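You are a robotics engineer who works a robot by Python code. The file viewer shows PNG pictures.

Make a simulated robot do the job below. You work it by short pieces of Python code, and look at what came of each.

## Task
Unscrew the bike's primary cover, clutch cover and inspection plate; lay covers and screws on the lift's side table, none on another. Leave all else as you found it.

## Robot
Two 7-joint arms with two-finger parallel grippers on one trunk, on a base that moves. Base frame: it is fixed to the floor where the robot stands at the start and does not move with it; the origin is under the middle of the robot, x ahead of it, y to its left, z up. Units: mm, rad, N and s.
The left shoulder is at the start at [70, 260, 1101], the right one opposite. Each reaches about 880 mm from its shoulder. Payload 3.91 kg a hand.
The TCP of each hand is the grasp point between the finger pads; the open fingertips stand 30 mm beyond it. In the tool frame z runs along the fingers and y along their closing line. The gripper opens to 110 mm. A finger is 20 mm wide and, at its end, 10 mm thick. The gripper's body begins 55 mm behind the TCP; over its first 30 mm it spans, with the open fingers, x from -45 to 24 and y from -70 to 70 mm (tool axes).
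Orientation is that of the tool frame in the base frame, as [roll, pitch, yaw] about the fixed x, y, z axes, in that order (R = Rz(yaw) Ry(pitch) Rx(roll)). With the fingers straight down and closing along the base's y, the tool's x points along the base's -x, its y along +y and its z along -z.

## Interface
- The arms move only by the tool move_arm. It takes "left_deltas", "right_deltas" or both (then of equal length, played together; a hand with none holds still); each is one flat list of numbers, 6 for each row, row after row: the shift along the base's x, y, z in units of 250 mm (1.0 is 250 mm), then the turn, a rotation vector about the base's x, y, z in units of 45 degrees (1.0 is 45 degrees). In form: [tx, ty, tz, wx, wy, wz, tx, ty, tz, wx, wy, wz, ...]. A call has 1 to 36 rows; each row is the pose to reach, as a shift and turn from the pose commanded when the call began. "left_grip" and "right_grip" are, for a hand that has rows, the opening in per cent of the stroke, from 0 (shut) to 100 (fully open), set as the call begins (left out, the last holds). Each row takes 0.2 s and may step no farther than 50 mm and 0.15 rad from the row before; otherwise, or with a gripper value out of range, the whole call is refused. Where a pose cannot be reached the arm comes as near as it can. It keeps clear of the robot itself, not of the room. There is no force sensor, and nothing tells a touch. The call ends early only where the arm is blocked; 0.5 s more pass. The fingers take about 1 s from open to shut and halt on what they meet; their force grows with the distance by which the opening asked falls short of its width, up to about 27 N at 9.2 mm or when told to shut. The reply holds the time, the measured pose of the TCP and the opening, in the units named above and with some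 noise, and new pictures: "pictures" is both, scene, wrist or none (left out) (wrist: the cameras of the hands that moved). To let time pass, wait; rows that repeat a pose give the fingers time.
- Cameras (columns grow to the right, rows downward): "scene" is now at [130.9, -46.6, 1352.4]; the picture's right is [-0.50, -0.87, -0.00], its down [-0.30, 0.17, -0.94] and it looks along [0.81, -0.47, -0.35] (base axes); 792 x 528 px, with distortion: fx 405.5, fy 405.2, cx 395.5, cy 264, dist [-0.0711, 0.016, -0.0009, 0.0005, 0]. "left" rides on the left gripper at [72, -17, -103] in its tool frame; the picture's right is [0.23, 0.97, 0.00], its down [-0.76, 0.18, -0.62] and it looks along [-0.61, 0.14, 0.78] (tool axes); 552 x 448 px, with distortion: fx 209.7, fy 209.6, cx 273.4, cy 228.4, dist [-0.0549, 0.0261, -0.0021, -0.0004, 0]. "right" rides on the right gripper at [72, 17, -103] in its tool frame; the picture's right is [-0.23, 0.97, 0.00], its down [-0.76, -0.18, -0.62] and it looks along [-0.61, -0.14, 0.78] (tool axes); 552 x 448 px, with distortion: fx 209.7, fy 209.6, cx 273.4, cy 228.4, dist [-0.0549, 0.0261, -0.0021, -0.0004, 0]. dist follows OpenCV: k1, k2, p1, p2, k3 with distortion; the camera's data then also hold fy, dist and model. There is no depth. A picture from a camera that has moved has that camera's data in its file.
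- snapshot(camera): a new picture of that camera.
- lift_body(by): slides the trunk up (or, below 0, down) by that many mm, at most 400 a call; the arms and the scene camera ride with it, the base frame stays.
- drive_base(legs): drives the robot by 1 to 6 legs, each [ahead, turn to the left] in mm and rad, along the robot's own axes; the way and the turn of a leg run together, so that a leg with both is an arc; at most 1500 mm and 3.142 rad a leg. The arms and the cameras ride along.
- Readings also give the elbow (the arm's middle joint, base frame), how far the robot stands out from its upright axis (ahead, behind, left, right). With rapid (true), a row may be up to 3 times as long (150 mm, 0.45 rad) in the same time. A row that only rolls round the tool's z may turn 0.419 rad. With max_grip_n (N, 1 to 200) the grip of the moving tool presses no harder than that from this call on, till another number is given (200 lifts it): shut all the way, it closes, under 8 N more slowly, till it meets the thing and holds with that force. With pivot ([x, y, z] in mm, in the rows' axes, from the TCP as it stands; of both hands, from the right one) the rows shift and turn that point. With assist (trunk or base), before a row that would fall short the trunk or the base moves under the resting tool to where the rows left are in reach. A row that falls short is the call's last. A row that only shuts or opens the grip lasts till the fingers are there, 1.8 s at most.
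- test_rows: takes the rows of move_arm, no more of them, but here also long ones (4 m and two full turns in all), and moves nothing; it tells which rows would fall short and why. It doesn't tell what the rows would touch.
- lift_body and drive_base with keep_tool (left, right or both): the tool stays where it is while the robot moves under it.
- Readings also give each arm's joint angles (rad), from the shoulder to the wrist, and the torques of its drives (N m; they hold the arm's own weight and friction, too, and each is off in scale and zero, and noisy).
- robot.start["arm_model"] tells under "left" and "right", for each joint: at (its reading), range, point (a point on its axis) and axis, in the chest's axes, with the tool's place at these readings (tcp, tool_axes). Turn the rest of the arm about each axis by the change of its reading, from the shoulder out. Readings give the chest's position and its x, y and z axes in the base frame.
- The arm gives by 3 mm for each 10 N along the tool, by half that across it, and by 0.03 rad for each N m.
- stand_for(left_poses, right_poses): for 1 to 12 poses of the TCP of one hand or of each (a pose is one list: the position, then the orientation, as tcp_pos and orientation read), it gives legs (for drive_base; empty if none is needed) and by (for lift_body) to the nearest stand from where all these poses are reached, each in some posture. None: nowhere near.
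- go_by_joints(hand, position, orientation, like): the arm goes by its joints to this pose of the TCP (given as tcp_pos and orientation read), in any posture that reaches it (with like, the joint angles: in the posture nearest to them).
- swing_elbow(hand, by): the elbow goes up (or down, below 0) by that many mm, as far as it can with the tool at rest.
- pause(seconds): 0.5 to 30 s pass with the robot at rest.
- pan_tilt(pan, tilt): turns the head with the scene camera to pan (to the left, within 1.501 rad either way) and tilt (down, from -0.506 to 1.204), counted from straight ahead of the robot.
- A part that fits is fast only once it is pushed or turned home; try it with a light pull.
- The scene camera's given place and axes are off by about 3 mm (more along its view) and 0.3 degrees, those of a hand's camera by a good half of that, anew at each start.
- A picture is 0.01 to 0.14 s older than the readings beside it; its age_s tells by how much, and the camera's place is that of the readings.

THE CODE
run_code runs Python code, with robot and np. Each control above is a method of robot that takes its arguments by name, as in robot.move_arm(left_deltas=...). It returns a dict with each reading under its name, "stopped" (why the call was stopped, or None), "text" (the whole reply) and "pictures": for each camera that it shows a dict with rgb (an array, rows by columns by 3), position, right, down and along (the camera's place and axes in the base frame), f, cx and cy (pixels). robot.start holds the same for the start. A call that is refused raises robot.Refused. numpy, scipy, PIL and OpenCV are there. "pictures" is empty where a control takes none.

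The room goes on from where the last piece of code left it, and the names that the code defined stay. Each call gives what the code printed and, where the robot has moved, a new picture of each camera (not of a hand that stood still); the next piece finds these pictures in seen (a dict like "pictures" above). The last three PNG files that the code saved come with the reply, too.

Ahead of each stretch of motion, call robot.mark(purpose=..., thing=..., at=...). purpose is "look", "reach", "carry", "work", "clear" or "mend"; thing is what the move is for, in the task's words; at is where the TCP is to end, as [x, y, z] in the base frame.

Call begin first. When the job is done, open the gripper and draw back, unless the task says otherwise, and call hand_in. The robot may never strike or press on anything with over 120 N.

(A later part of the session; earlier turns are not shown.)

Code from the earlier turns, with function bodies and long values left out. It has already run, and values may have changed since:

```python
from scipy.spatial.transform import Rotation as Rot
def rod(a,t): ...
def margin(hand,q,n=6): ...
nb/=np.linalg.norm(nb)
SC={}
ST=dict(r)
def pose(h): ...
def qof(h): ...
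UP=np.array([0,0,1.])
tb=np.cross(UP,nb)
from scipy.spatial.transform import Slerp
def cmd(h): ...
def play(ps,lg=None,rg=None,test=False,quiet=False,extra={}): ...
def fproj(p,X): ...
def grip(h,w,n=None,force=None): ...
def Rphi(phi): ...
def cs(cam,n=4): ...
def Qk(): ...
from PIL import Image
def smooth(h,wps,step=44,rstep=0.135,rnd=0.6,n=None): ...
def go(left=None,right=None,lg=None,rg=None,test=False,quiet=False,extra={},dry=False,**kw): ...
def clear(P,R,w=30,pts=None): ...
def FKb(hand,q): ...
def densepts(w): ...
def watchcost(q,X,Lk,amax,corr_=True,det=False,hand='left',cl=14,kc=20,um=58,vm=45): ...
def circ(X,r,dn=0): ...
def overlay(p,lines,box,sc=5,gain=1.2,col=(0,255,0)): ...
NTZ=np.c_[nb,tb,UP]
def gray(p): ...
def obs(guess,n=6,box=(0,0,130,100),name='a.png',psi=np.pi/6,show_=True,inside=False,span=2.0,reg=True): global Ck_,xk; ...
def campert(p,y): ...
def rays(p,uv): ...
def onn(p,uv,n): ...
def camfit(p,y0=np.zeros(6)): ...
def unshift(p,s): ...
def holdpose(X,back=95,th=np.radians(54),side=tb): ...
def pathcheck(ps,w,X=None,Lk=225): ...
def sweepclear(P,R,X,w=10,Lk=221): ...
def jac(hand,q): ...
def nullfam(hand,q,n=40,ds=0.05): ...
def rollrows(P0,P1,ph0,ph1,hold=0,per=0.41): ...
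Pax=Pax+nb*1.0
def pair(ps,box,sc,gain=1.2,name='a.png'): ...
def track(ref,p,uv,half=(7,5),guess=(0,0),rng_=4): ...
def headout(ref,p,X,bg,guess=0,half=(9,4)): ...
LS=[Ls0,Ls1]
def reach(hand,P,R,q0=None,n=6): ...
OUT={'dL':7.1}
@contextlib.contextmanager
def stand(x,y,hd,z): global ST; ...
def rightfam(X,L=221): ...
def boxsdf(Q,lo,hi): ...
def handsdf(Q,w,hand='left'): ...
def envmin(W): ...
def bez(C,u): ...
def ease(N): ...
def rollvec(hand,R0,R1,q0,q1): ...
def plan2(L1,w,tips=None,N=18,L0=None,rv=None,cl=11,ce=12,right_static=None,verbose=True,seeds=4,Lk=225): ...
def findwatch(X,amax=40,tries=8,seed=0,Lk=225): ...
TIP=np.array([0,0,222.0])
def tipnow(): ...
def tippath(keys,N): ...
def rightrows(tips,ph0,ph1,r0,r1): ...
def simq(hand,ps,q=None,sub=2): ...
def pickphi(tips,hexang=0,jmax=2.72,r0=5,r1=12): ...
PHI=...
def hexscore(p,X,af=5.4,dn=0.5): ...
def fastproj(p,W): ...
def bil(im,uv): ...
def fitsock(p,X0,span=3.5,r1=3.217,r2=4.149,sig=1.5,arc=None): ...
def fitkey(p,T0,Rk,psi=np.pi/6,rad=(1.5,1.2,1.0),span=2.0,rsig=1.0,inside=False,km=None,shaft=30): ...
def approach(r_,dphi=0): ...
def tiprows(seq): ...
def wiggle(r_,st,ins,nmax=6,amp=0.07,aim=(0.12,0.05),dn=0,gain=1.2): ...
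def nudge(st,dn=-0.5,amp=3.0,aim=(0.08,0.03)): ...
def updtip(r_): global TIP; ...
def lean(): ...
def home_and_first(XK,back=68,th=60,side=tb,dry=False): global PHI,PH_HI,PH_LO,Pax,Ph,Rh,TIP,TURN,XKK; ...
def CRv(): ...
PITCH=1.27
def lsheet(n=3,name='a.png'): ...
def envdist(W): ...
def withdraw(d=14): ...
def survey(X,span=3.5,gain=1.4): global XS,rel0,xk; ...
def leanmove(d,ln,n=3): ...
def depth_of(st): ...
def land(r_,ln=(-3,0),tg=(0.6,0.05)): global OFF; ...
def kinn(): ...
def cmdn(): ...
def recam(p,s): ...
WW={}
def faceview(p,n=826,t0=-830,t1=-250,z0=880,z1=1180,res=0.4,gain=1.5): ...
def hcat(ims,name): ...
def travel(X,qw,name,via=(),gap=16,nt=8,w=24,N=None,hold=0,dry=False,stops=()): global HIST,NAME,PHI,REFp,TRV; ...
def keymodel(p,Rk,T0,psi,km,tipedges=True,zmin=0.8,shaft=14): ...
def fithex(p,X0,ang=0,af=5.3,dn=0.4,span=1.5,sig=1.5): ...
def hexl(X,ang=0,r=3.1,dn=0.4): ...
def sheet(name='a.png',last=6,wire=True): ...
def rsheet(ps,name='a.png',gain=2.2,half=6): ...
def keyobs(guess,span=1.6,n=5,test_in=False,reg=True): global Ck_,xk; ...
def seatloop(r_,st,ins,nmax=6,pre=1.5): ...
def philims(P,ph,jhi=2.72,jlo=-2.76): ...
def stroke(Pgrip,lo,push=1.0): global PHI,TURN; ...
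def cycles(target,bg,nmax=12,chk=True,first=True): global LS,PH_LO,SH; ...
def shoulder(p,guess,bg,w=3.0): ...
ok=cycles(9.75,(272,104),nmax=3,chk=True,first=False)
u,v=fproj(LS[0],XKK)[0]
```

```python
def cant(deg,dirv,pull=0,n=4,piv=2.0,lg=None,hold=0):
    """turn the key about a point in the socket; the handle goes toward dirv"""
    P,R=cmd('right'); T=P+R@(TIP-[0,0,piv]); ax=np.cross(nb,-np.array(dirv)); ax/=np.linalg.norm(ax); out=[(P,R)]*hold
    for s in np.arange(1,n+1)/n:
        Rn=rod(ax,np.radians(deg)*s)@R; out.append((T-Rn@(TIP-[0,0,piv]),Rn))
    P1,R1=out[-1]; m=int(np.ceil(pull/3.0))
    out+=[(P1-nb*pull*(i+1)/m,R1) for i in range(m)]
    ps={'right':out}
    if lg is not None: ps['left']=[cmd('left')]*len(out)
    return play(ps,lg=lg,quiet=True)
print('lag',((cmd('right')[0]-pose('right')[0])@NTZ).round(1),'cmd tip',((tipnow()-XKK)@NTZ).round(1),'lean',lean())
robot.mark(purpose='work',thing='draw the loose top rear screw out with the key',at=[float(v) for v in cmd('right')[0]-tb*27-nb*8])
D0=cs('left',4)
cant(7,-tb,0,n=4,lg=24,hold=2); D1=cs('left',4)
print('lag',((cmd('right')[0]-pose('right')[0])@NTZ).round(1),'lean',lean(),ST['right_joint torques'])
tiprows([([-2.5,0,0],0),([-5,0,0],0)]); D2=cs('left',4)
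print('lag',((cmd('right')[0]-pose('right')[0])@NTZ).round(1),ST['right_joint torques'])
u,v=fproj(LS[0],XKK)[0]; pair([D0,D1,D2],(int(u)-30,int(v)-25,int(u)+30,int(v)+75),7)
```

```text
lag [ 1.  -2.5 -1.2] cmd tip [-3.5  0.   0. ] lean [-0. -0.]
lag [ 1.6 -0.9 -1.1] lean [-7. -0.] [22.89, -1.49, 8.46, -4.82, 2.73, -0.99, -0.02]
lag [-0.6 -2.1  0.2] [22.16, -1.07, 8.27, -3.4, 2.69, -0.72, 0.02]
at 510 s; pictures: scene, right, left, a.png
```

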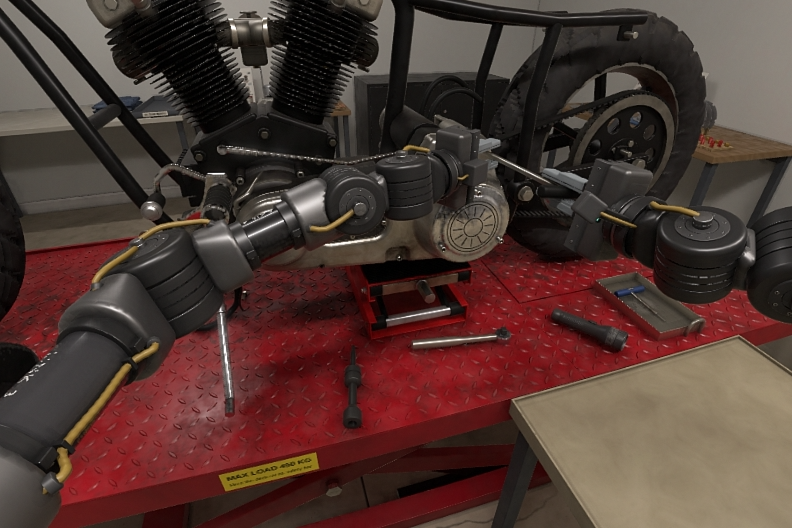

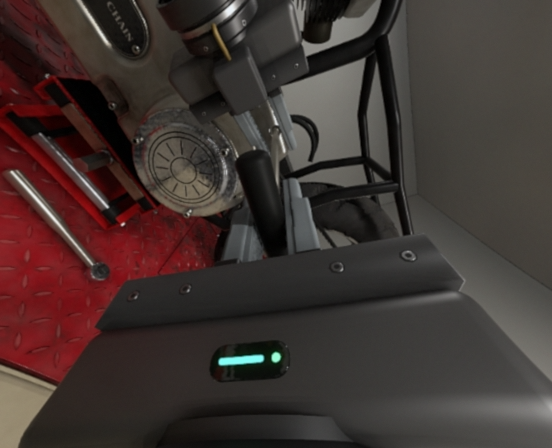

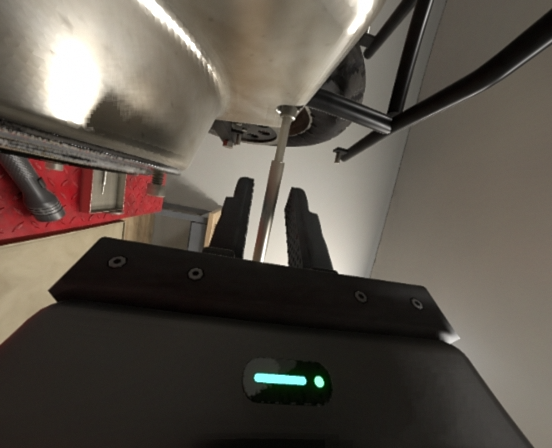

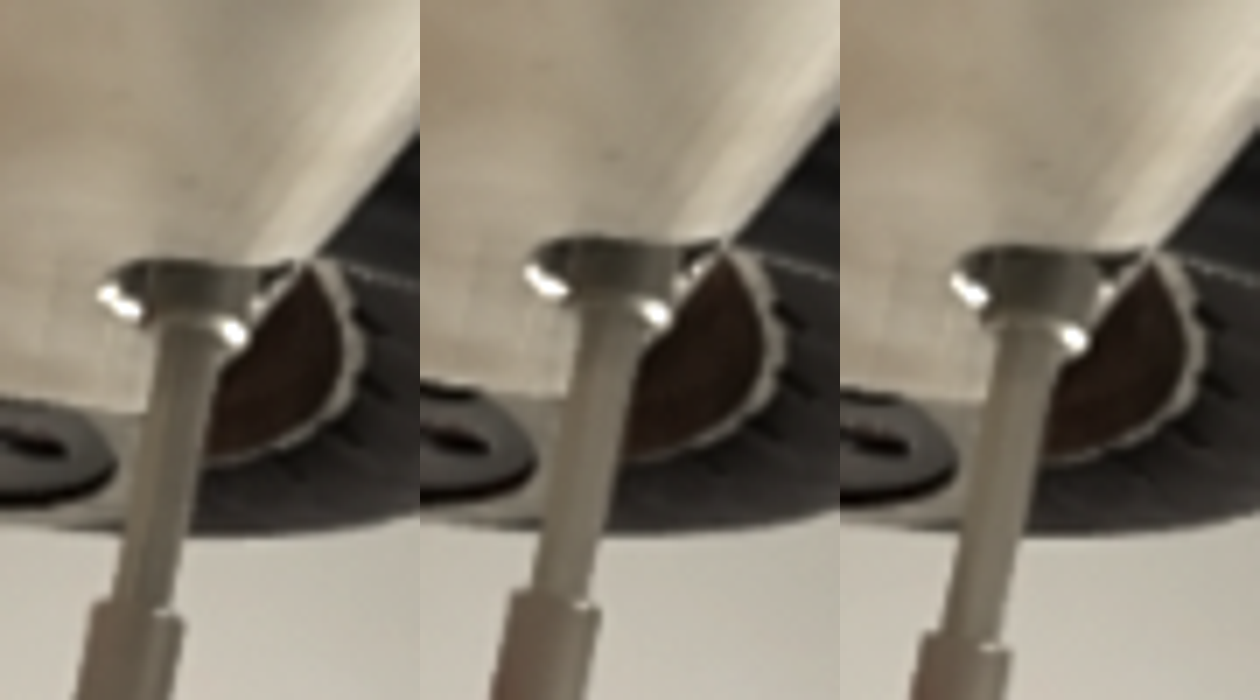

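```python
def spinrows(P0,P1,ph0,ph1,per=0.41):
    n=int(np.ceil(abs(ph1-ph0)/per)); return [(P0+(P1-P0)*i/n,Rphi(ph0+(ph1-ph0)*i/n)) for i in range(1,n+1)]
Pn=tipnow()-nb*222; Pn=Pax+nb*((Pn-Pax)@nb)+nb*0.3
print(((Pn-Pax)@NTZ).round(1))
rows=smooth('right',[(Pn,Rphi(PHI))],n=3)+spinrows(Pn,Pn-nb*1.8,PHI,PHI+2.05)
robot.mark(purpose='work',thing='draw the loose top rear screw out with the key',at=[float(v) for v in Pn-nb*8])
play({'right':rows},quiet=True); PHI+=2.05; D3=cs('left',4)
print('lag',((cmd('right')[0]-pose('right')[0])@NTZ).round(1),ST['right_joint torques'])
pair([D0,D2,D3],(int(u)-30,int(v)-25,int(u)+30,int(v)+75),7)
```

```text
[-14.5   0.    0. ]
lag [ 0.4 -2.  -1.3] [23.67, -0.51, 9.5, -1.8, 2.71, -0.19, 0.02]
at 512 s; pictures: scene, right, a.png
```

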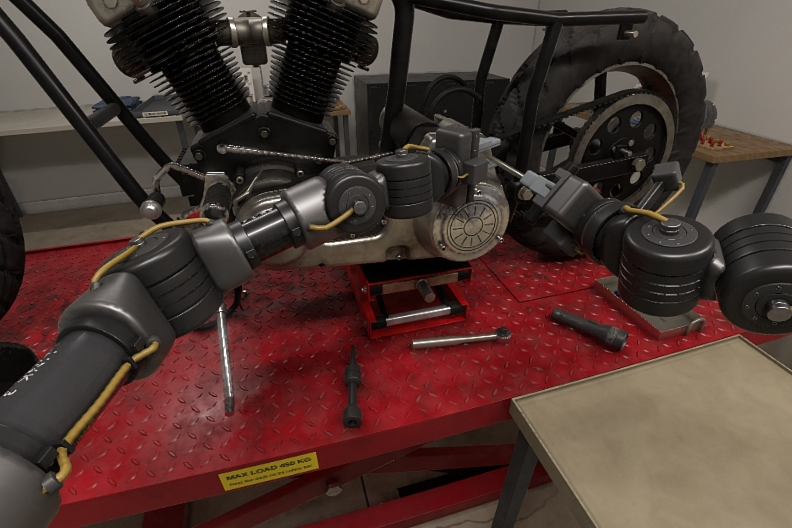

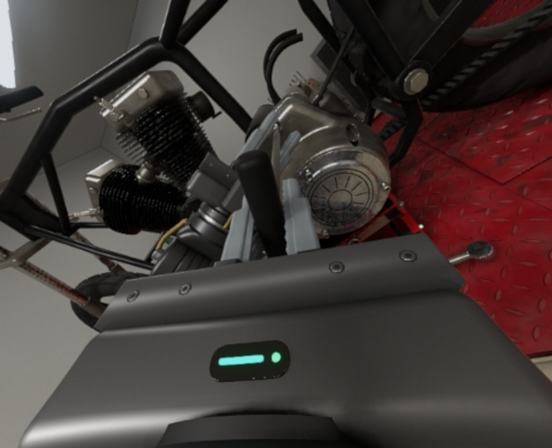

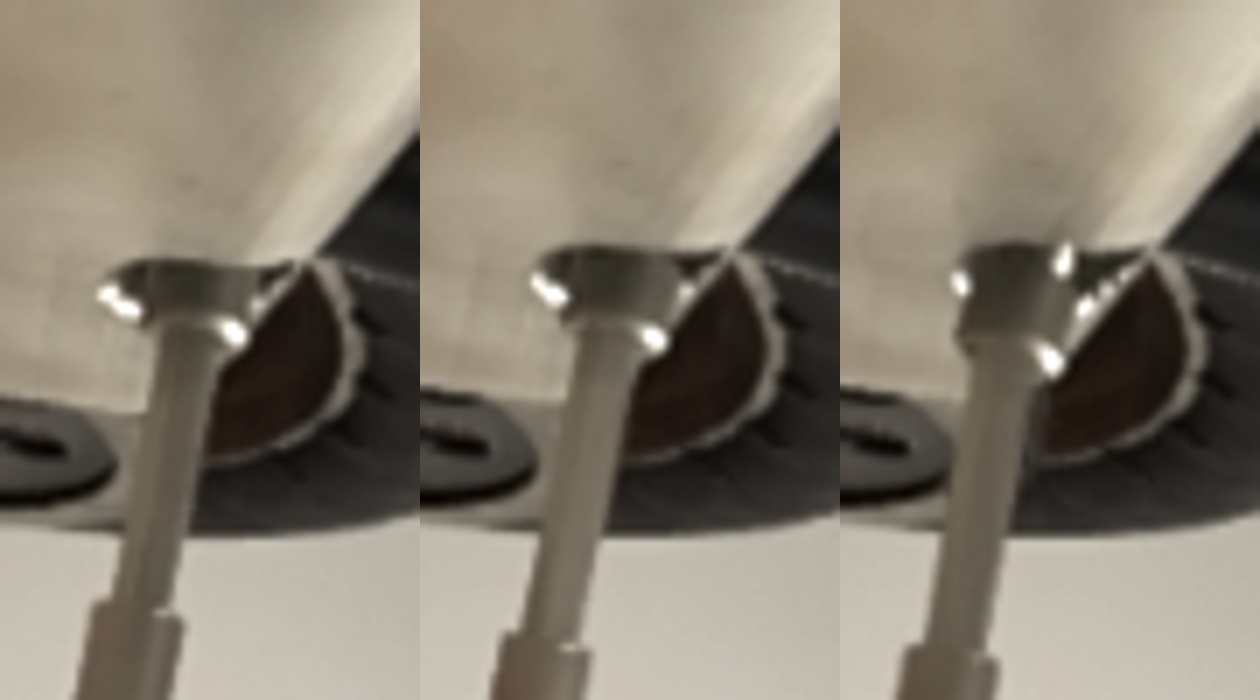

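```python
P0=cmd('right')[0]
play({'right':spinrows(P0,P0-nb*6+UP*0.7,PHI,PHI+3.28)},quiet=True); PHI+=3.28; D4=cs('left',4)
print(PHI,'lag',((cmd('right')[0]-pose('right')[0])@NTZ).round(1),qof('right'),ST['right_elbow'])
pair([D0,D3,D4],(int(u)-30,int(v)-25,int(u)+30,int(v)+85),7)
print(OUT,{k:(v@NTZ).round(1) for k,v in SC.items()}); print({k:[(round(a[0],2),watchcost(a[1],SC[k],225,23,det=True)) for a in w[:1]] for k,w in WW.items()})
```

```text
3.7299999999999995 lag [ 0.3 -2.9 -0. ] [ 1.276  0.52  -0.923  1.988 -0.51  -0.918  2.302] [290.4, -878.8, 1019.2]
{'dL': 7.1, 'dT': 7.2, 'dR': 7.3} {'topmid': array([ 829.4, -454.9, 1077.1]), 'plL': array([ 822.1, -434.8, 1012.2]), 'plR': array([ 822.2, -552.3, 1012.2]), 'plT': array([ 822.1, -493.7, 1031.1]), 'plB': array([ 822. , -493.8,  993.6]), 'botmid': array([ 830.8, -584.1,  927.3]), 'botfront': array([ 828.7, -433.6,  937.2]), 'front': array([ 829.9, -301.1, 1001.3]), 'topcorner': array([ 829.1, -600.8, 1088.5]), 'toprear': array([ 829.1, -710.4, 1141.1]), 'dT': array([ 766.8, -702.3, 1075.9]), 'dL': array([ 767.4, -646.4,  974.8]), 'dR': array([ 766.5, -760.1,  975.7]), 'rear': array([ 829.2, -778. , 1055.5]), 'c1': array([ 767. , -732.2, 1008.7]), 'c2': array([ 767. , -672.3, 1008.5]), 'c3': array([ 766.8, -702.2,  978.8]), 'c4': array([ 766.9, -702.2, 1038.6]), 'botrear': array([ 829.2, -750. ,  934. ])}
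{'toprear': [(np.float64(0.45), {'mmpx': array([0.19, 0.38]), 'uv': (495, 67), 'ang': 24, 'env': 46, 'key': 20, 'hand': 27, 'mg': np.float64(0.38), 'P': array([ 836., -693., 1203.]), 'z': array([ 0.53, -0.81, -0.25]), 'x': array([ 0.13,  0.36, -0.92]), 'elbow': array([ 565., -289., 1213.]), 'pen': np.float64(1.46)})], 'rear': [(np.float64(0.46), {'mmpx': array([0.18, 0.39]), 'uv': (480, 32), 'ang': 25, 'env': 14, 'key': 22, 'hand': 33, 'mg': np.float64(0.27), 'P': array([ 845., -738., 1140.]), 'z': array([ 0.58, -0.81, -0.03]), 'x': array([ 0.15,  0.14, -0.98]), 'elbow': array([ 559., -330., 1110.]), 'pen': np.float64(5.8)})], 'topcorner': [(np.float64(0.45), {'mmpx': array([0.17, 0.38]), 'uv': (497, 30), 'ang': 23, 'env': 20, 'key': 20, 'hand': 27, 'mg': np.float64(0.85), 'P': array([ 820., -553., 1177.]), 'z': array([ 0.57, -0.81,  0.1 ]), 'x': array([ 0.18,  0.01, -0.98]), 'elbow': array([ 623., -119., 1058.]), 'pen': np.float64(6.07)})]}
at 514 s; pictures: scene, right, a.png
```

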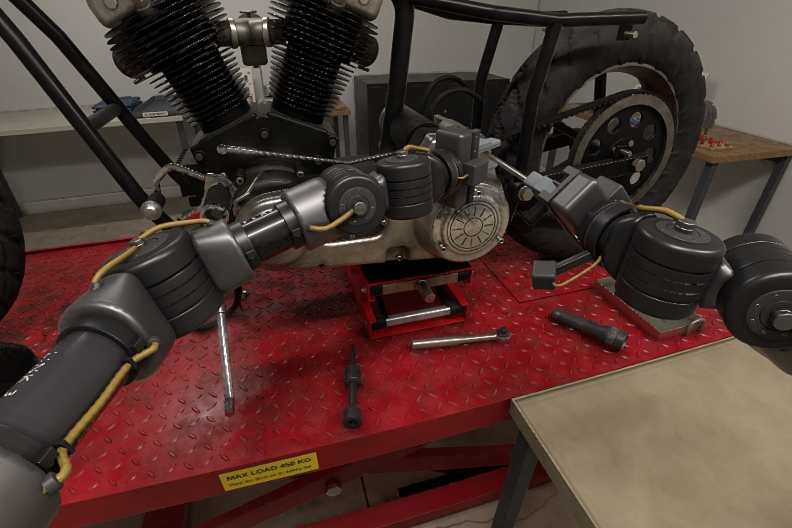

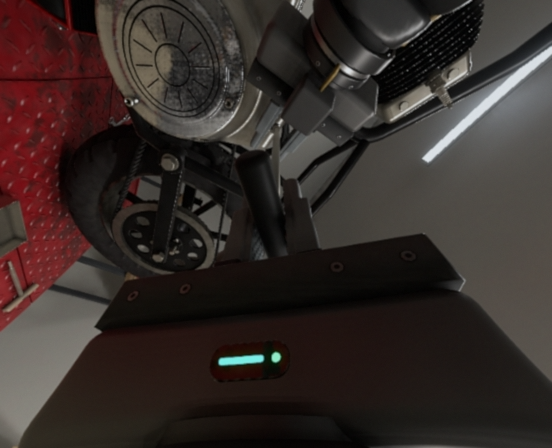

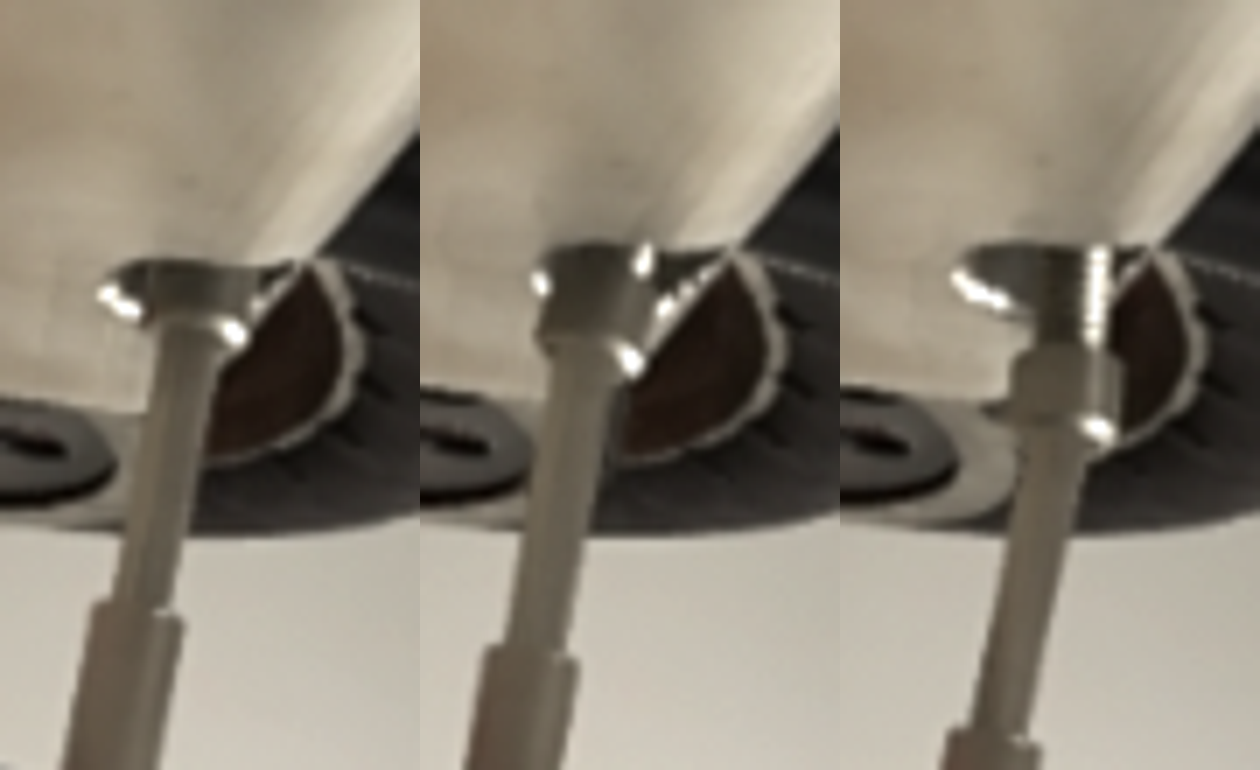

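```python
def W3(n,t,z): return nb*n+tb*t+UP*z
def ont(p,uv,t):
    d=rays(p,np.array(uv,float).reshape(-1,2)); C=np.array(p['position']); return C+d*((t-C@tb)/(d@tb))[:,None]
bx=(int(u)-30,int(v)-25)
uvs=np.array([[1058-840,432],[1066-840,362],[200,292]])/7+bx-0.5
print('head top, head base, bore mouth',(ont(D4,uvs,XKK@tb)@NTZ).round(1),'XKK',(XKK@NTZ).round(1),'kin tip',((pose('right')[0]+pose('right')[1]@TIP)@NTZ).round(1))
def grabpose(Xc,th=45,s=6,side=tb):
    th=np.radians(th); z=nb*np.cos(th)-side*np.sin(th); x=nb*np.sin(th)+side*np.cos(th); R=np.c_[x,np.cross(z,x),z]
    return Xc-z*(30-s),R
def laypose(X,yaw,pitch=np.radians(48),s=6):
    h=np.array([np.cos(yaw),np.sin(yaw),0]); z=h*np.cos(pitch)-UP*np.sin(pitch); x=h*np.sin(pitch)+UP*np.cos(pitch)
    return X-z*(30-s),np.c_[x,np.cross(z,x),z]
Pg_,Rg_=grabpose(W3(811,XKK@tb,XKK[2]+2))
print('clear',clear(Pg_,Rg_,20),{k:round(float(d.min()),1) for k,d in envdist(densepts(20)@Rg_.T+Pg_).items()},'sweep',sweepclear(Pg_,Rg_,W3(816,XKK@tb,XKK[2])))
q=reach('left',Pg_,Rg_); print(q.round(2))
for n_,t_ in[(560,-795),(515,-795),(470,-795),(425,-795),(380,-795),(470,-860),(425,-860),(380,-860)]:
    for yaw in(-1.1,-1.4):
        P,R=laypose(W3(n_,t_,752),yaw); ps=smooth('left',[(W3(690,-560,1080),None),(W3(560,-620,900),R),(P,R)]); Q=simq('left',ps,sub=3)
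        Pf=FKb('left',Q[-1]); print(n_,t_,yaw,Q[-1].round(2),'mg',round(min(margin('left',q,7) for q in Q),2),'err',np.linalg.norm(Pf[0]-P).round(1),'elbow',Pf[2][3].round())
```

```text
head top, head base, bore mouth [[ 812.3 -710.4 1145.7]
 [ 818.1 -710.4 1145.2]
 [ 823.2 -710.4 1141.8]] XKK [ 831.5 -710.4 1141.1] kin tip [ 815.1 -709.8 1139.9]
clear (-3.3, 'face') {'face': -3.3, 'derby': 10.9, 'dome': 15.6, 'jack': 193.6, 'hex': 207.4, 'peg': 207.2, 'deck': 328.1, 'frame': 47.7, 'dL': 90.7, 'dT': 30.9, 'dR': 119.4} sweep 33.4
[ 1.51  0.24 -1.31  1.22 -0.1  -0.68 -0.18]
560 -795 -1.1 [ 1.43 -0.17 -1.88  1.03 -0.6  -0.31 -1.15] mg 0.23 err 0.0 elbow [ 546. -340. 1043.]
560 -795 -1.4 [ 1.43 -0.13 -1.89  0.96 -0.52 -0.03 -1.45] mg 0.27 err 0.0 elbow [ 555. -327. 1042.]
515 -795 -1.1 [ 1.44 -0.19 -1.88  1.15 -0.64 -0.42 -1.06] mg 0.21 err 0.0 elbow [ 542. -346. 1045.]
515 -795 -1.4 [ 1.43 -0.13 -1.88  1.11 -0.53 -0.16 -1.38] mg 0.27 err 0.0 elbow [ 555. -327. 1043.]
470 -795 -1.1 [ 1.44 -0.23 -1.87  1.24 -0.69 -0.51 -0.97] mg 0.17 err 0.0 elbow [ 533. -358. 1045.]
470 -795 -1.4 [ 1.43 -0.15 -1.88  1.22 -0.56 -0.28 -1.3 ] mg 0.25 err 0.0 elbow [ 551. -334. 1043.]
425 -795 -1.1 [ 1.44 -0.28 -1.87  1.3  -0.74 -0.59 -0.87] mg 0.12 err 0.0 elbow [ 519. -373. 1046.]
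425 -795 -1.4 [ 1.43 -0.19 -1.87  1.31 -0.59 -0.38 -1.23] mg 0.21 err 0.0 elbow [ 542. -346. 1042.]
380 -795 -1.1 [ 1.43 -0.35 -1.88  1.34 -0.81 -0.66 -0.76] mg 0.05 err 0.0 elbow [ 501. -391. 1046.]
380 -795 -1.4 [ 1.42 -0.24 -1.87  1.37 -0.62 -0.47 -1.15] mg 0.16 err 0.0 elbow [ 529. -361. 1041.]
470 -860 -1.1 [ 1.4  -0.44 -1.9   0.81 -0.65 -0.32 -1.09] mg -0.04 err 0.0 elbow [ 474. -412. 1038.]
470 -860 -1.4 [ 1.4  -0.37 -1.9   0.8  -0.55 -0.07 -1.37] mg 0.03 err 0.0 elbow [ 493. -396. 1036.]
425 -860 -1.1 [ 1.4  -0.47 -1.89  0.9  -0.69 -0.41 -1.  ] mg -0.07 err 0.0 elbow [ 465. -419. 1039.]
425 -860 -1.4 [ 1.41 -0.39 -1.89  0.92 -0.57 -0.19 -1.3 ] mg 0.01 err 0.0 elbow [ 489. -400. 1037.]
380 -860 -1.1 [ 1.4  -0.52 -1.9   0.96 -0.73 -0.48 -0.91] mg -0.12 err 0.0 elbow [ 449. -430. 1040.]
380 -860 -1.4 [ 1.4  -0.42 -1.89  1.   -0.6  -0.29 -1.23] mg -0.02 err 0.0 elbow [ 479. -408. 1038.]
at 514 s; pictures: none, as the robot has not moved
```

```python
Pg_,Rg_=grabpose(W3(810,XKK@tb,1144.3))
robot.mark(purpose='reach',thing='top rear screw on the key',at=[float(v) for v in Pg_])
ps=go(left=[(Pg_-nb*4,Rg_),(Pg_,Rg_)],n=5,dry=True)['left']
print([ (clear(P,R,24)[0], round(float(handsdf((np.array([W3(812-b,XKK@tb,1143) for b in range(0,200,5)])-P)@R,24).min()),1)) for P,R in ps])
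play({'left':ps}); G0=cs('left',5)
uu,vv=fproj(G0,W3(815,XKK@tb,1145))[0]; overlay(G0,[circ(W3(812.3,XKK@tb,1145.5),4.75),circ(W3(823.2,XKK@tb,1141.8),6.5)],(int(uu)-60,int(vv)-50,int(uu)+60,int(vv)+70),7,gain=1.4).save('a.png')
```

```text
[(14.2, 11.4), (12.3, 11.9), (11.3, 11.6), (6.7, 11.1), (-2.3, 10.7)]
left t 515.4 pos [ 857.9 -613.2 1143.3] err [ 1.3  0.  -1. ] rot err [ 0.001  0.005 -0.003] w 24.5 q [ 1.52  0.24 -1.3   1.22 -0.12 -0.68 -0.17]
at 515 s; pictures: scene, left, a.png
```

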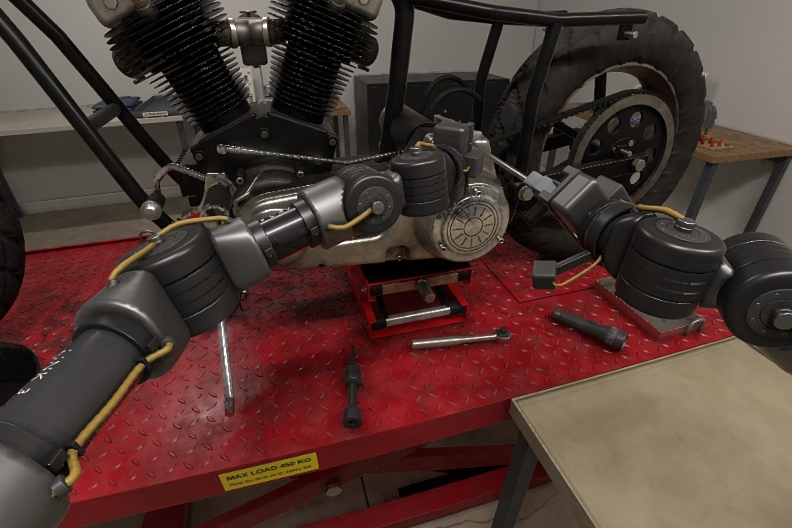

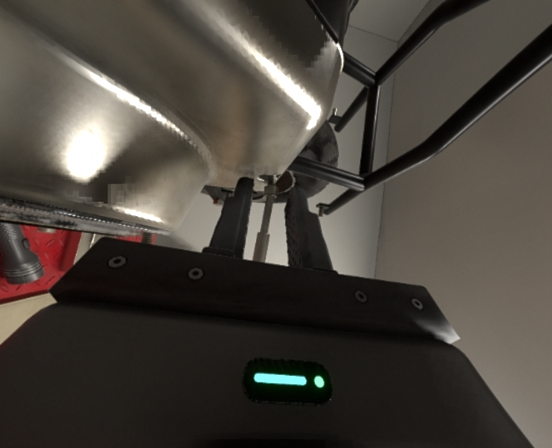

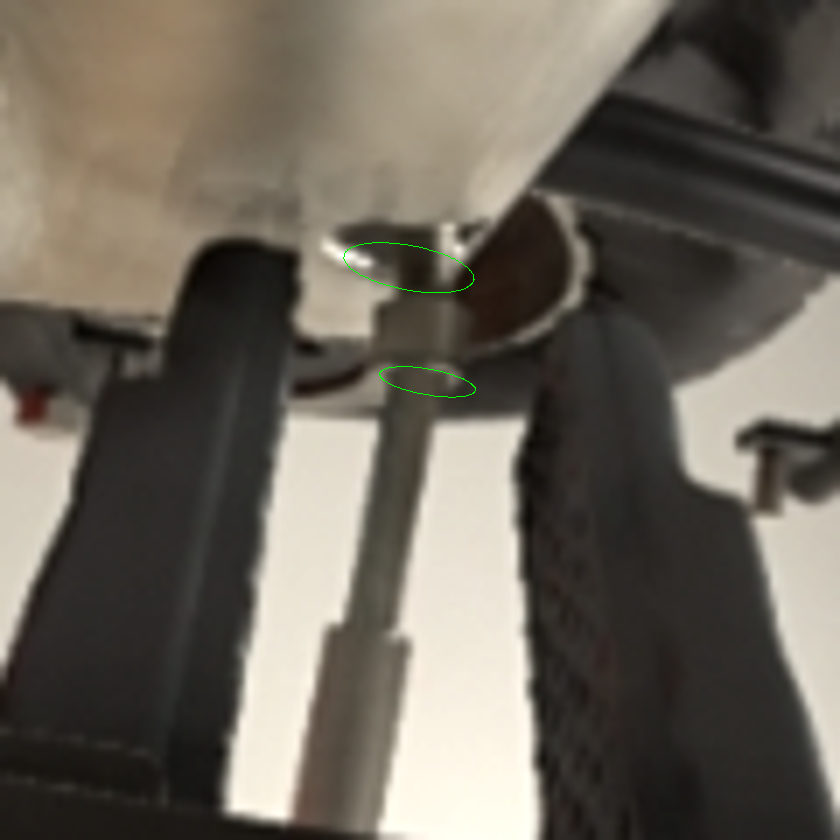

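```python
grip('left',0,force=200); print(ST['left_gripper_width'])
if 6.5<ST['left_gripper_width']<11:
    Pr,Rr=cmd('right'); Pl,Rl=cmd('left')
    robot.mark(purpose='work',thing='pull the top rear screw out of its hole',at=[float(v) for v in Pl-nb*45])
    dr=[3,10,24,44,66,86,100,106]; dl=[0,0,2,8,18,30,40,45]
    play({'left':[(Pl-nb*d,Rl) for d in dl],'right':[(Pr-nb*d,Rr) for d in dr]}); G1=cs('left',6)
    overlay(G1,[],(210,90,330,220),7,gain=1.4).save('a.png')
```

```text
left t 516.8 pos [ 858.9 -613.6 1142.6] err [ 2.3 -0.4 -1.7] rot err [ 0.001  0.005 -0.003] w 8.6 q [ 1.52  0.24 -1.3   1.22 -0.12 -0.68 -0.18]
8.6
left t 519.1 pos [ 813.7 -617.5 1144.2] err [ 1.9  0.1 -0.1] rot err [ 0.001 -0.    -0.003] w 8.6 q [ 1.5   0.26 -1.3   1.39 -0.11 -0.83 -0.17]
right t 519.1 pos [ 554.3 -659.5 1141.4] err [ 0.2  0.2 -0.4] rot err [ 0.199  0.027 -0.008] w 16.2 q [ 1.38  0.71 -0.94  2.36 -0.89 -1.01  2.84]
at 519 s; pictures: scene, right, left, a.png
```

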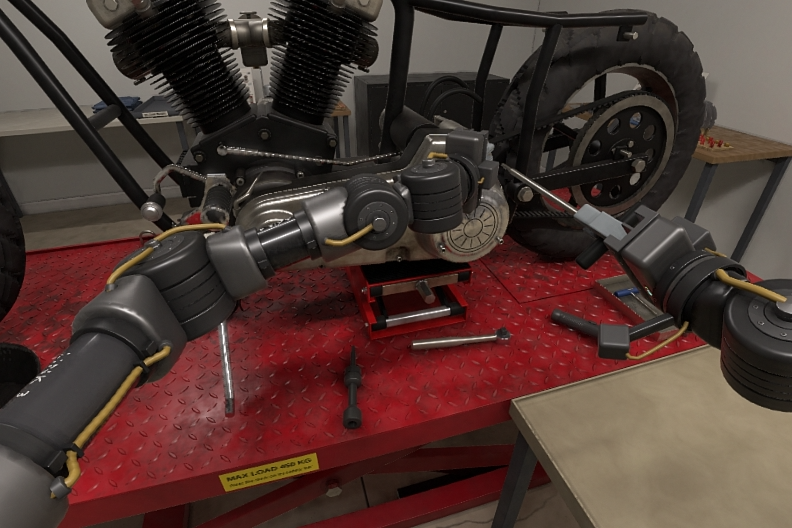

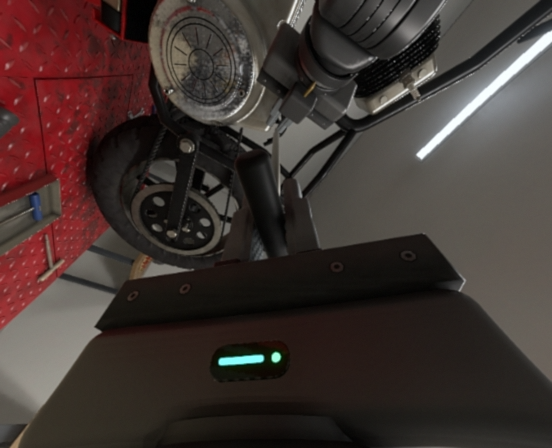

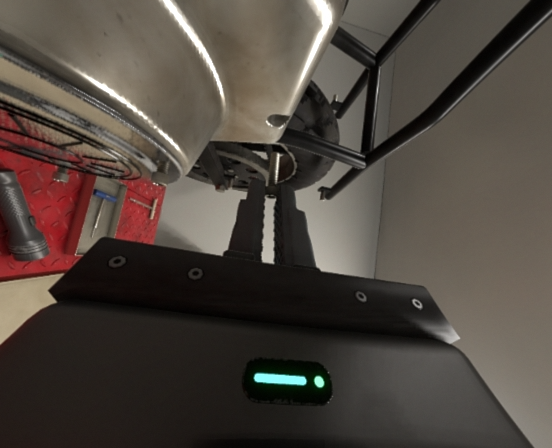

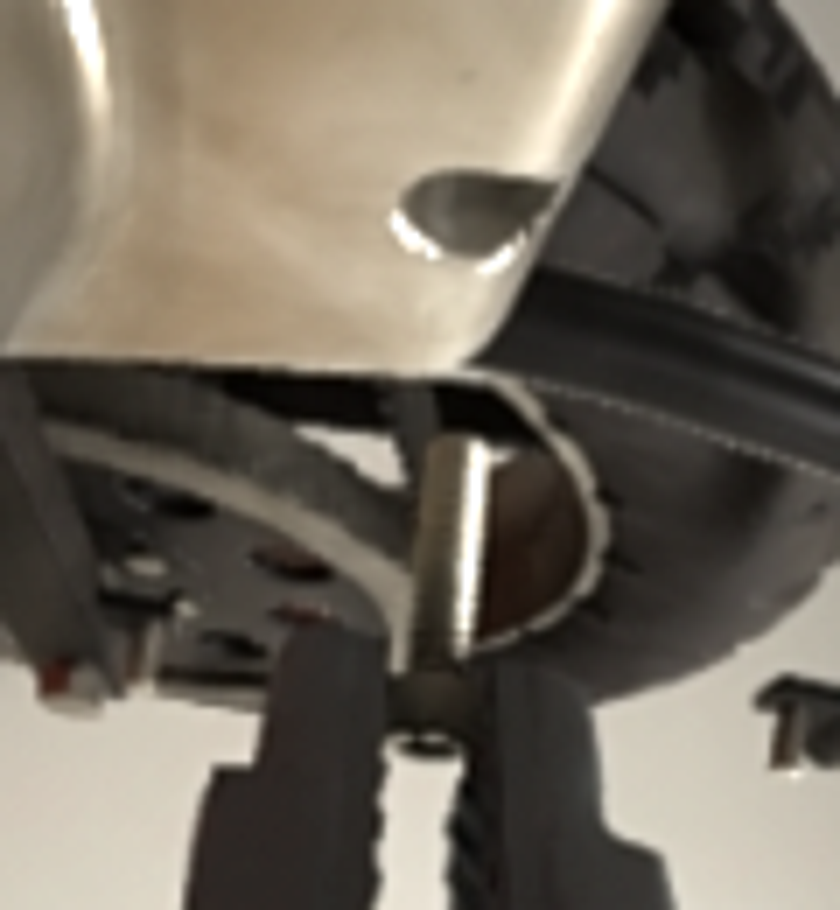

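```python
print(ST['text'][:700])
uvs=np.array([[425,745],[435,672],[457,440]])/7+(210,90)-0.5
Pl,Rl=pose('left'); Wm=ont(G1,uvs,XKK@tb); print((Wm@NTZ).round(1),((Wm-Pl)@Rl).round(1))
S0=cs('scene',6); overlay(S0,[],(490,320,792,528),5,gain=1.2).save('a.png')
print(FKb('right',qof('right'))[2].round())
```

```text
time: 519.1
left_tcp_pos: [813.7, -617.5, 1144.2]
left_orientation: [1.571, -0.001, 0.88]
left_gripper_width: 8.6
left_joint angles: [1.499, 0.255, -1.299, 1.389, -0.113, -0.831, -0.168]
left_joint torques: [25.03, -1.81, 6.69, 1.67, 1.64, 0.12, -0.02]
left_elbow: [614.0, -196.8, 1085.8]
right_tcp_pos: [554.3, -659.5, 1141.4]
right_orientation: [1.583, 0.782, 1.669]
right_gripper_width: 16.2
right_joint angles: [1.382, 0.714, -0.939, 2.358, -0.89, -1.007, 2.841]
right_joint torques: [20.25, 1.41, 7.72, -1.19, 2.25, -0.64, 0.01]
right_elbow: [236.7, -923.3, 1063.8]
left joints allow a turn about the tool's z of: [4.189, -2.967]
right joints allow a turn about the tool's z of: [0.175, -5.76]
t
[[ 767.9 -710.4 1145.1]
 [ 775.4 -710.4 1144.9]
 [ 799.8 -710.4 1143.2]] [[ 0.9  0.9 24.6]
 [ 6.2  0.7 29.9]
 [23.4 -1.1 47.1]]
[[  76. -532. 1104.]
 [  49. -599. 1104.]
 [  99. -700. 1088.]
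 [ 240. -925. 1065.]
 [ 329. -738. 1174.]
 [ 365. -677. 1144.]
 [ 420. -672. 1143.]]
at 519 s; pictures: a.png
```

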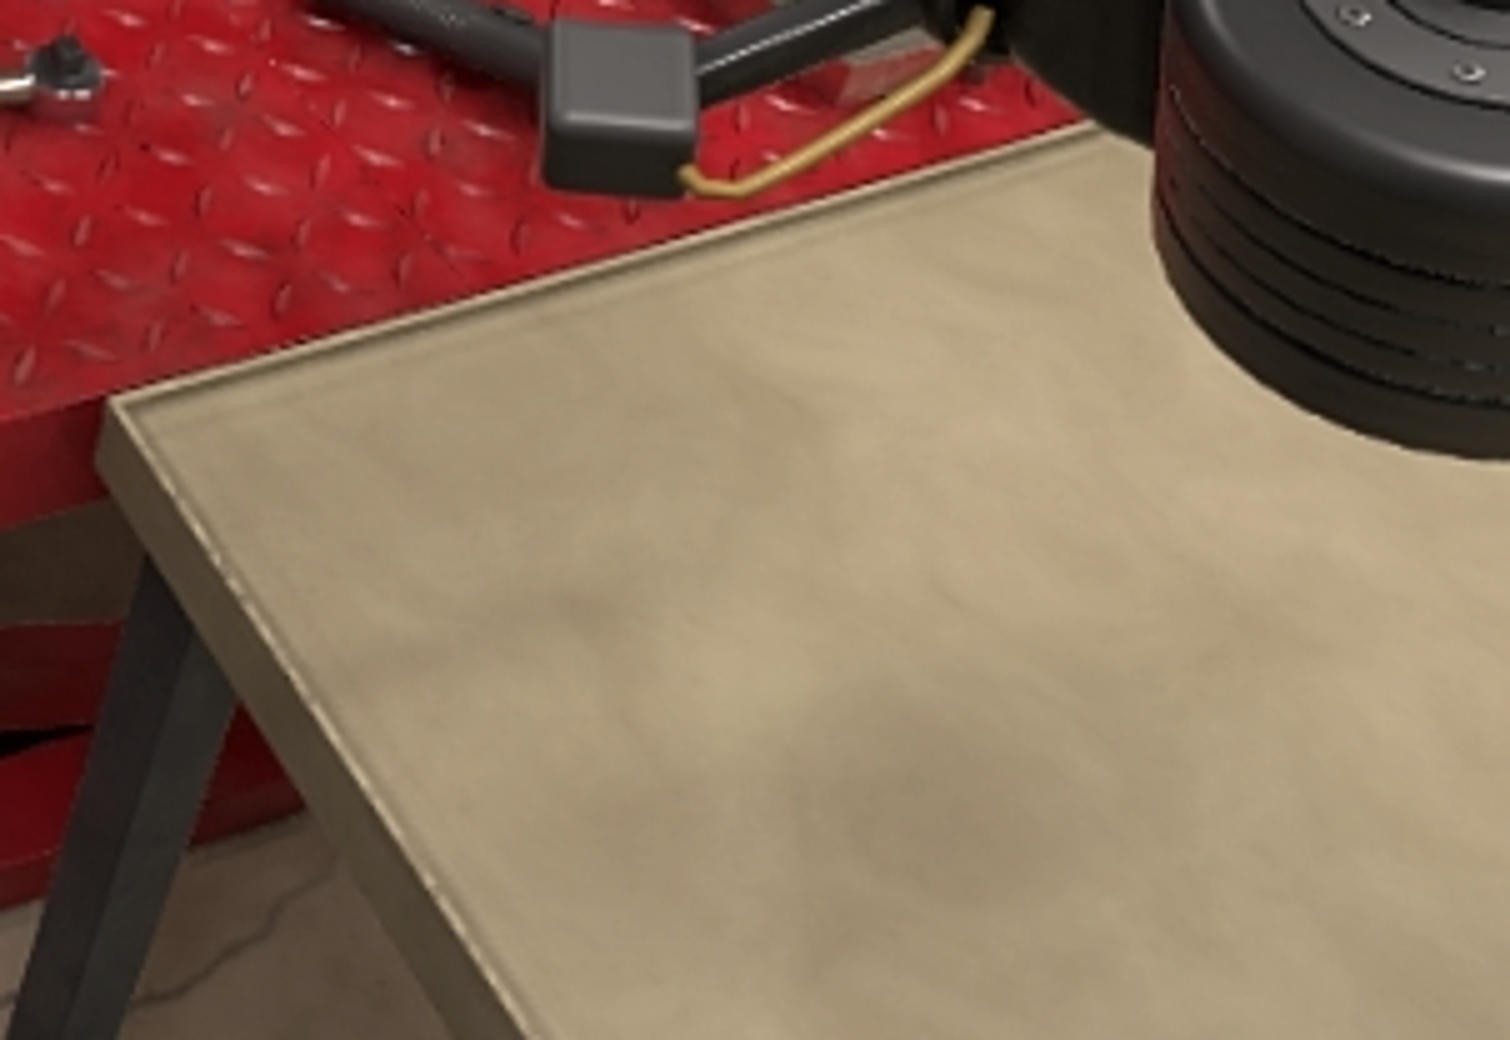

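```python
print(ST['text'][700:])
def armpts(h,q,w=20):
    """spheres (centre, radius) round arm and hand"""
    P,R,p=FKb(h,q); C=[];r=[]
    for a,b,rad in((p[2],p[3],70),(p[3],p[4],62),(p[4],p[5],62),(p[5],p[6],55)):
        for s in np.linspace(0,1,6): C.append(a+(b-a)*s); r.append(rad)
    cy=-17 if h=='left' else 17
    for v,rad in(([0,0,-100],50),([-10,40,-75],45),([-10,-40,-75],45),([72,cy,-110],36),([45,cy,-125],22),([0,w/2+6,-30],16),([0,-w/2-6,-30],16),([0,w/2+5,0],13),([0,-w/2-5,0],13),([0,w/2+5,20],12),([0,-w/2-5,20],12)):
        C.append(P+R@np.array(v,float)); r.append(rad)
    return np.array(C),np.array(r)
def between(ql,qr,key=True):
    A,a=armpts('left',ql); B,b=armpts('right',qr,16); d=(np.linalg.norm(A[:,None]-B[None],axis=2)-a[:,None]-b[None]).min()
    P,R,_=FKb('right',qr); K_=np.r_[P+np.linspace(0,1,24)[:,None]*(R@TIP),P+R[:,0]*np.linspace(-50,50,7)[:,None]]
    return round(d),round((np.linalg.norm(A[:,None]-K_[None],axis=2)-a[:,None]-6).min())
SPOT=[(560,-790),(515,-790),(470,-790),(425,-790),(380,-790)]
PL,RL=laypose(W3(*SPOT[0],752),-1.4)
Pl,Rl=cmd('left'); Rm=Slerp([0,1],Rot.from_matrix([Rl,RL]))(0.3).as_matrix()
ps=smooth('left',[(W3(725,-625,1085),Rl),(W3(650,-650,950),Slerp([0,1],Rot.from_matrix([Rl,RL]))(0.6).as_matrix()),(PL+UP*60+tb*10,RL)],rnd=1.5); Q=simq('left',ps)
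for (P,R),q in zip(ps,Q): print((P@NTZ).round(),between(q,qof('right')),clear(P,R,10),round(margin('left',q,7),2))
```

```text
runk travel left (down, up): [-612.0, 328.0]
robot x, y, heading: [83.5, -328.0, -0.389]
stands out: [818.0, 284.0, 402.0, 569.0]
chest position: [82.8, -332.4, 1103.6]
chest axes: [[0.9255, -0.3788, -0.0005], [0.3788, 0.9255, 0.0001], [0.0005, -0.0003, 1.0]]
head pan, tilt: [0.202, 0.55]
[ 739. -666. 1121.] (124, 35) (19.3, 'derby') 0.74
[ 730. -647. 1100.] (134, 48) (10.0, 'derby') 0.8
[ 722. -634. 1081.] (137, 62) (15.8, 'derby') 0.82
[ 714. -629. 1066.] (138, 72) (23.8, 'derby') 0.79
[ 707. -631. 1052.] (137, 79) (31.5, 'derby') 0.78
[ 699. -634. 1038.] (136, 88) (39.5, 'derby') 0.79
[ 691. -636. 1024.] (136, 97) (47.7, 'derby') 0.79
[ 683. -639. 1010.] (138, 104) (52.8, 'dL') 0.8
[ 675. -642.  995.] (141, 111) (59.2, 'dL') 0.81
[ 667. -644.  981.] (145, 119) (68.3, 'dL') 0.83
[ 659. -648.  966.] (147, 125) (75.5, 'derby') 0.83
[ 649. -656.  950.] (149, 125) (63.4, 'derby') 0.79
[ 637. -667.  933.] (150, 126) (58.1, 'derby') 0.75
[ 624. -683.  915.] (151, 118) (68.5, 'derby') 0.71
[ 610. -700.  898.] (155, 110) (84.0, 'dL') 0.67
[ 597. -716.  880.] (142, 109) (100.0, 'dL') 0.59
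[ 584. -732.  863.] (133, 103) (89.1, 'deck') 0.5
[ 571. -748.  846.] (118, 86) (72.3, 'deck') 0.41
[ 559. -764.  830.] (96, 64) (55.8, 'deck') 0.32
at 519 s; pictures: none, as the robot has not moved
```

```python
ps=smooth('left',[(W3(706,-630,1090),Rl),(W3(640,-650,950),Slerp([0,1],Rot.from_matrix([Rl,RL]))(0.6).as_matrix()),(PL+UP*60+tb*10,RL)],rnd=1.5); Q=simq('left',ps)
print(min(between(q,qof('right'))[1] for q in Q),min(clear(P,R,10)[0] for P,R in ps))
r=play({'left':ps},test=True)
if 'short' not in r['text']:
    robot.mark(purpose='carry',thing='top rear screw to the side table',at=[float(v) for v in PL])
    play({'left':ps}); T1=cs('left',8); S1=cs('scene',6)
    overlay(T1,[],(0,0,552,300),3,gain=1.2).save('a.png'); print(ST['right_joint angles'],ST['right_orientation'])
```

```text
28 21.8
every row is in reach
left t 523.9 pos [ 632.1 -705.9  829.5] err [ 1.8  0.3 -0.3] rot err [0.003 0.    0.001] w 8.6 q [ 1.64 -0.09 -2.04  1.16 -0.45  0.   -1.2 ]
[1.398, 0.714, -0.946, 2.356, -0.904, -1.004, 2.862] [1.583, 0.782, 1.669]
at 524 s; pictures: scene, left, a.png
```

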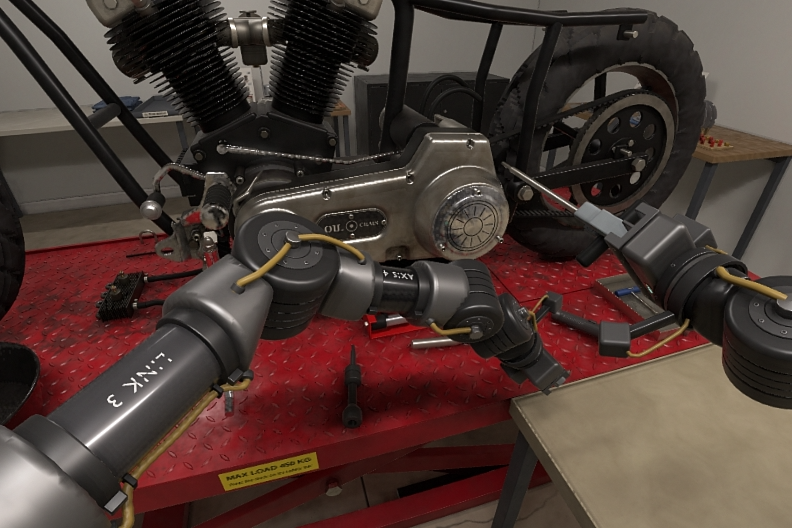

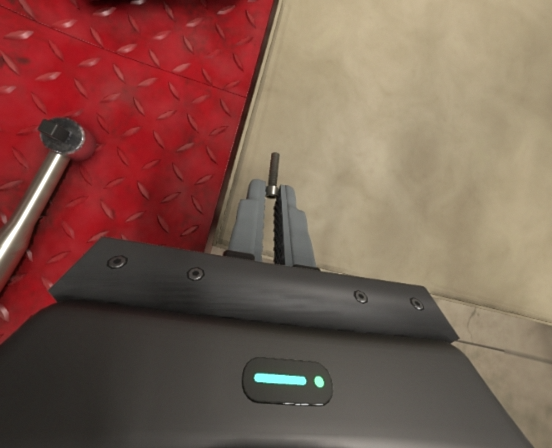

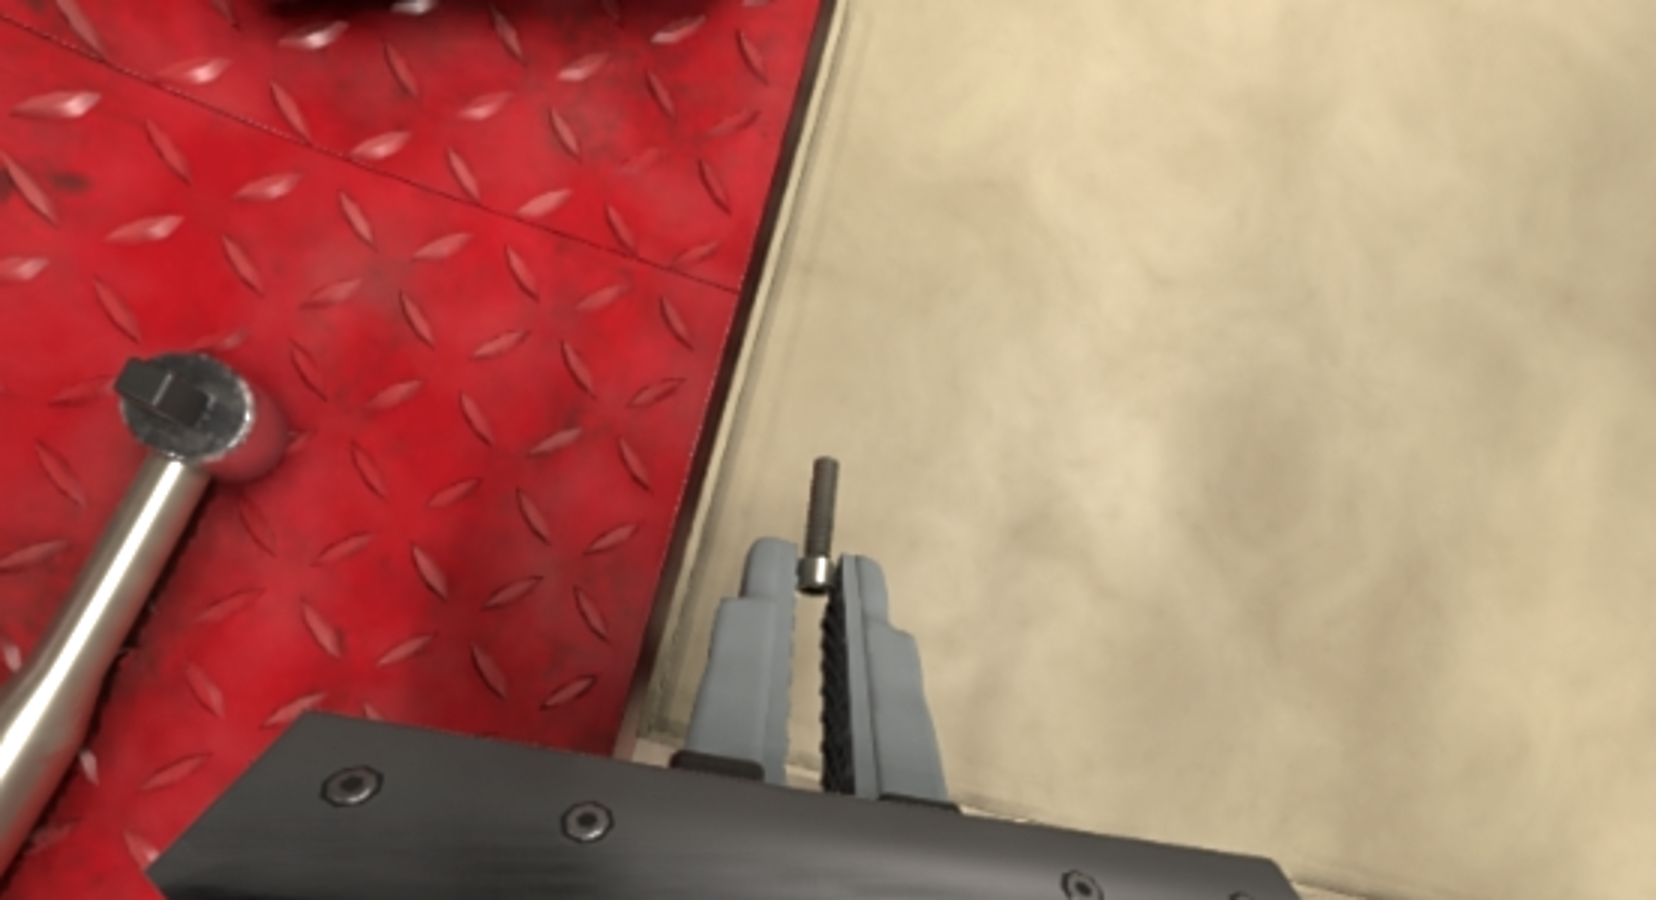

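```python
def tri2(obs):
    A=np.zeros((3,3)); b=np.zeros(3)
    for p,uv in obs:
        d=rays(p,np.array([uv],float))[0]; d/=np.linalg.norm(d); M=np.eye(3)-np.outer(d,d); A+=M; b+=M@np.array(p['position'])
    X=np.linalg.solve(A,b); return X,[np.round(fastproj(p,X)-uv,1) for p,uv in obs]
X,e=tri2([(T1,np.array([638,735])/3-0.5),(S0,np.array([108,401])/5+(490,320)-0.5)]); print((X@NTZ).round(1),e)
nn,tt=np.meshgrid(np.arange(420,570,1.),np.arange(-960,-800,1.))
from scipy.ndimage import gaussian_filter as gf
for z in range(720,756,3):
    best=(-1,)
    W=nn[...,None]*nb+tt[...,None]*tb+z*UP; a=bil(gray(T1),fastproj(T1,W)); a=gf(a,2)-gf(a,12)
    for dn in np.arange(-6,6.1,1):
        b=bil(gray(S0),fastproj(S0,W+dn*nb)); b=gf(b,2)-gf(b,12); c=np.corrcoef(a.ravel(),b.ravel())[0,1]; best=max(best,(round(c,3),dn))
    print(z,best)
```

```text
[ 600.7 -734.8  726. ] [array([-0.2,  0.1]), array([0.1, 0.1])]
720 (np.float64(0.247), np.float64(3.0))
723 (np.float64(0.235), np.float64(1.0))
726 (np.float64(0.226), np.float64(-2.0))
729 (np.float64(0.223), np.float64(-4.0))
732 (np.float64(0.226), np.float64(-6.0))
735 (np.float64(0.222), np.float64(-6.0))
738 (np.float64(0.2), np.float64(-6.0))
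741 (np.float64(0.158), np.float64(-6.0))
744 (np.float64(0.104), np.float64(-6.0))
747 (np.float64(0.051), np.float64(-6.0))
750 (np.float64(0.03), np.float64(4.0))
753 (np.float64(0.042), np.float64(2.0))
at 524 s; pictures: none, as the robot has not moved
```

```python
ZT=722
SPOT=[(565,-775),(522,-775),(479,-775),(436,-775),(393,-775)]
PL,RL=laypose(W3(*SPOT[0],ZT+11.5),-1.4,np.radians(57))
ps=smooth('left',[(PL+UP*8,RL)],n=4)+[(PL+UP*3,RL),(PL,RL)]
print(simq('left',ps)[-1].round(2))
r=play({'left':ps},test=True)
if 'short' not in r['text']:
    play({'left':ps}); T2=cs('left',8); S2=cs('scene',6); print(ST['left_joint torques'])
    u,v=fproj(S2,PL)[0]
    hcat([overlay(T2,[],(210,110,330,230),6,gain=1.2),overlay(S2,[],(int(u)-30,int(v)-30,int(u)+42,int(v)+42),10,gain=1.2)],'a.png')
```

```text
[ 1.53 -0.22 -2.14  0.9  -0.52  0.15 -1.25]
every row is in reach
left t 525.4 pos [ 637.4 -704.4  753.1] err [ 2.1 -0.8 -0.5] rot err [-0.001  0.004 -0.004] w 8.6 q [ 1.52 -0.22 -2.13  0.88 -0.52  0.16 -1.26]
[23.23, -0.79, 3.04, -1.87, 1.09, -0.32, -0.04]
at 525 s; pictures: scene, left, a.png
```

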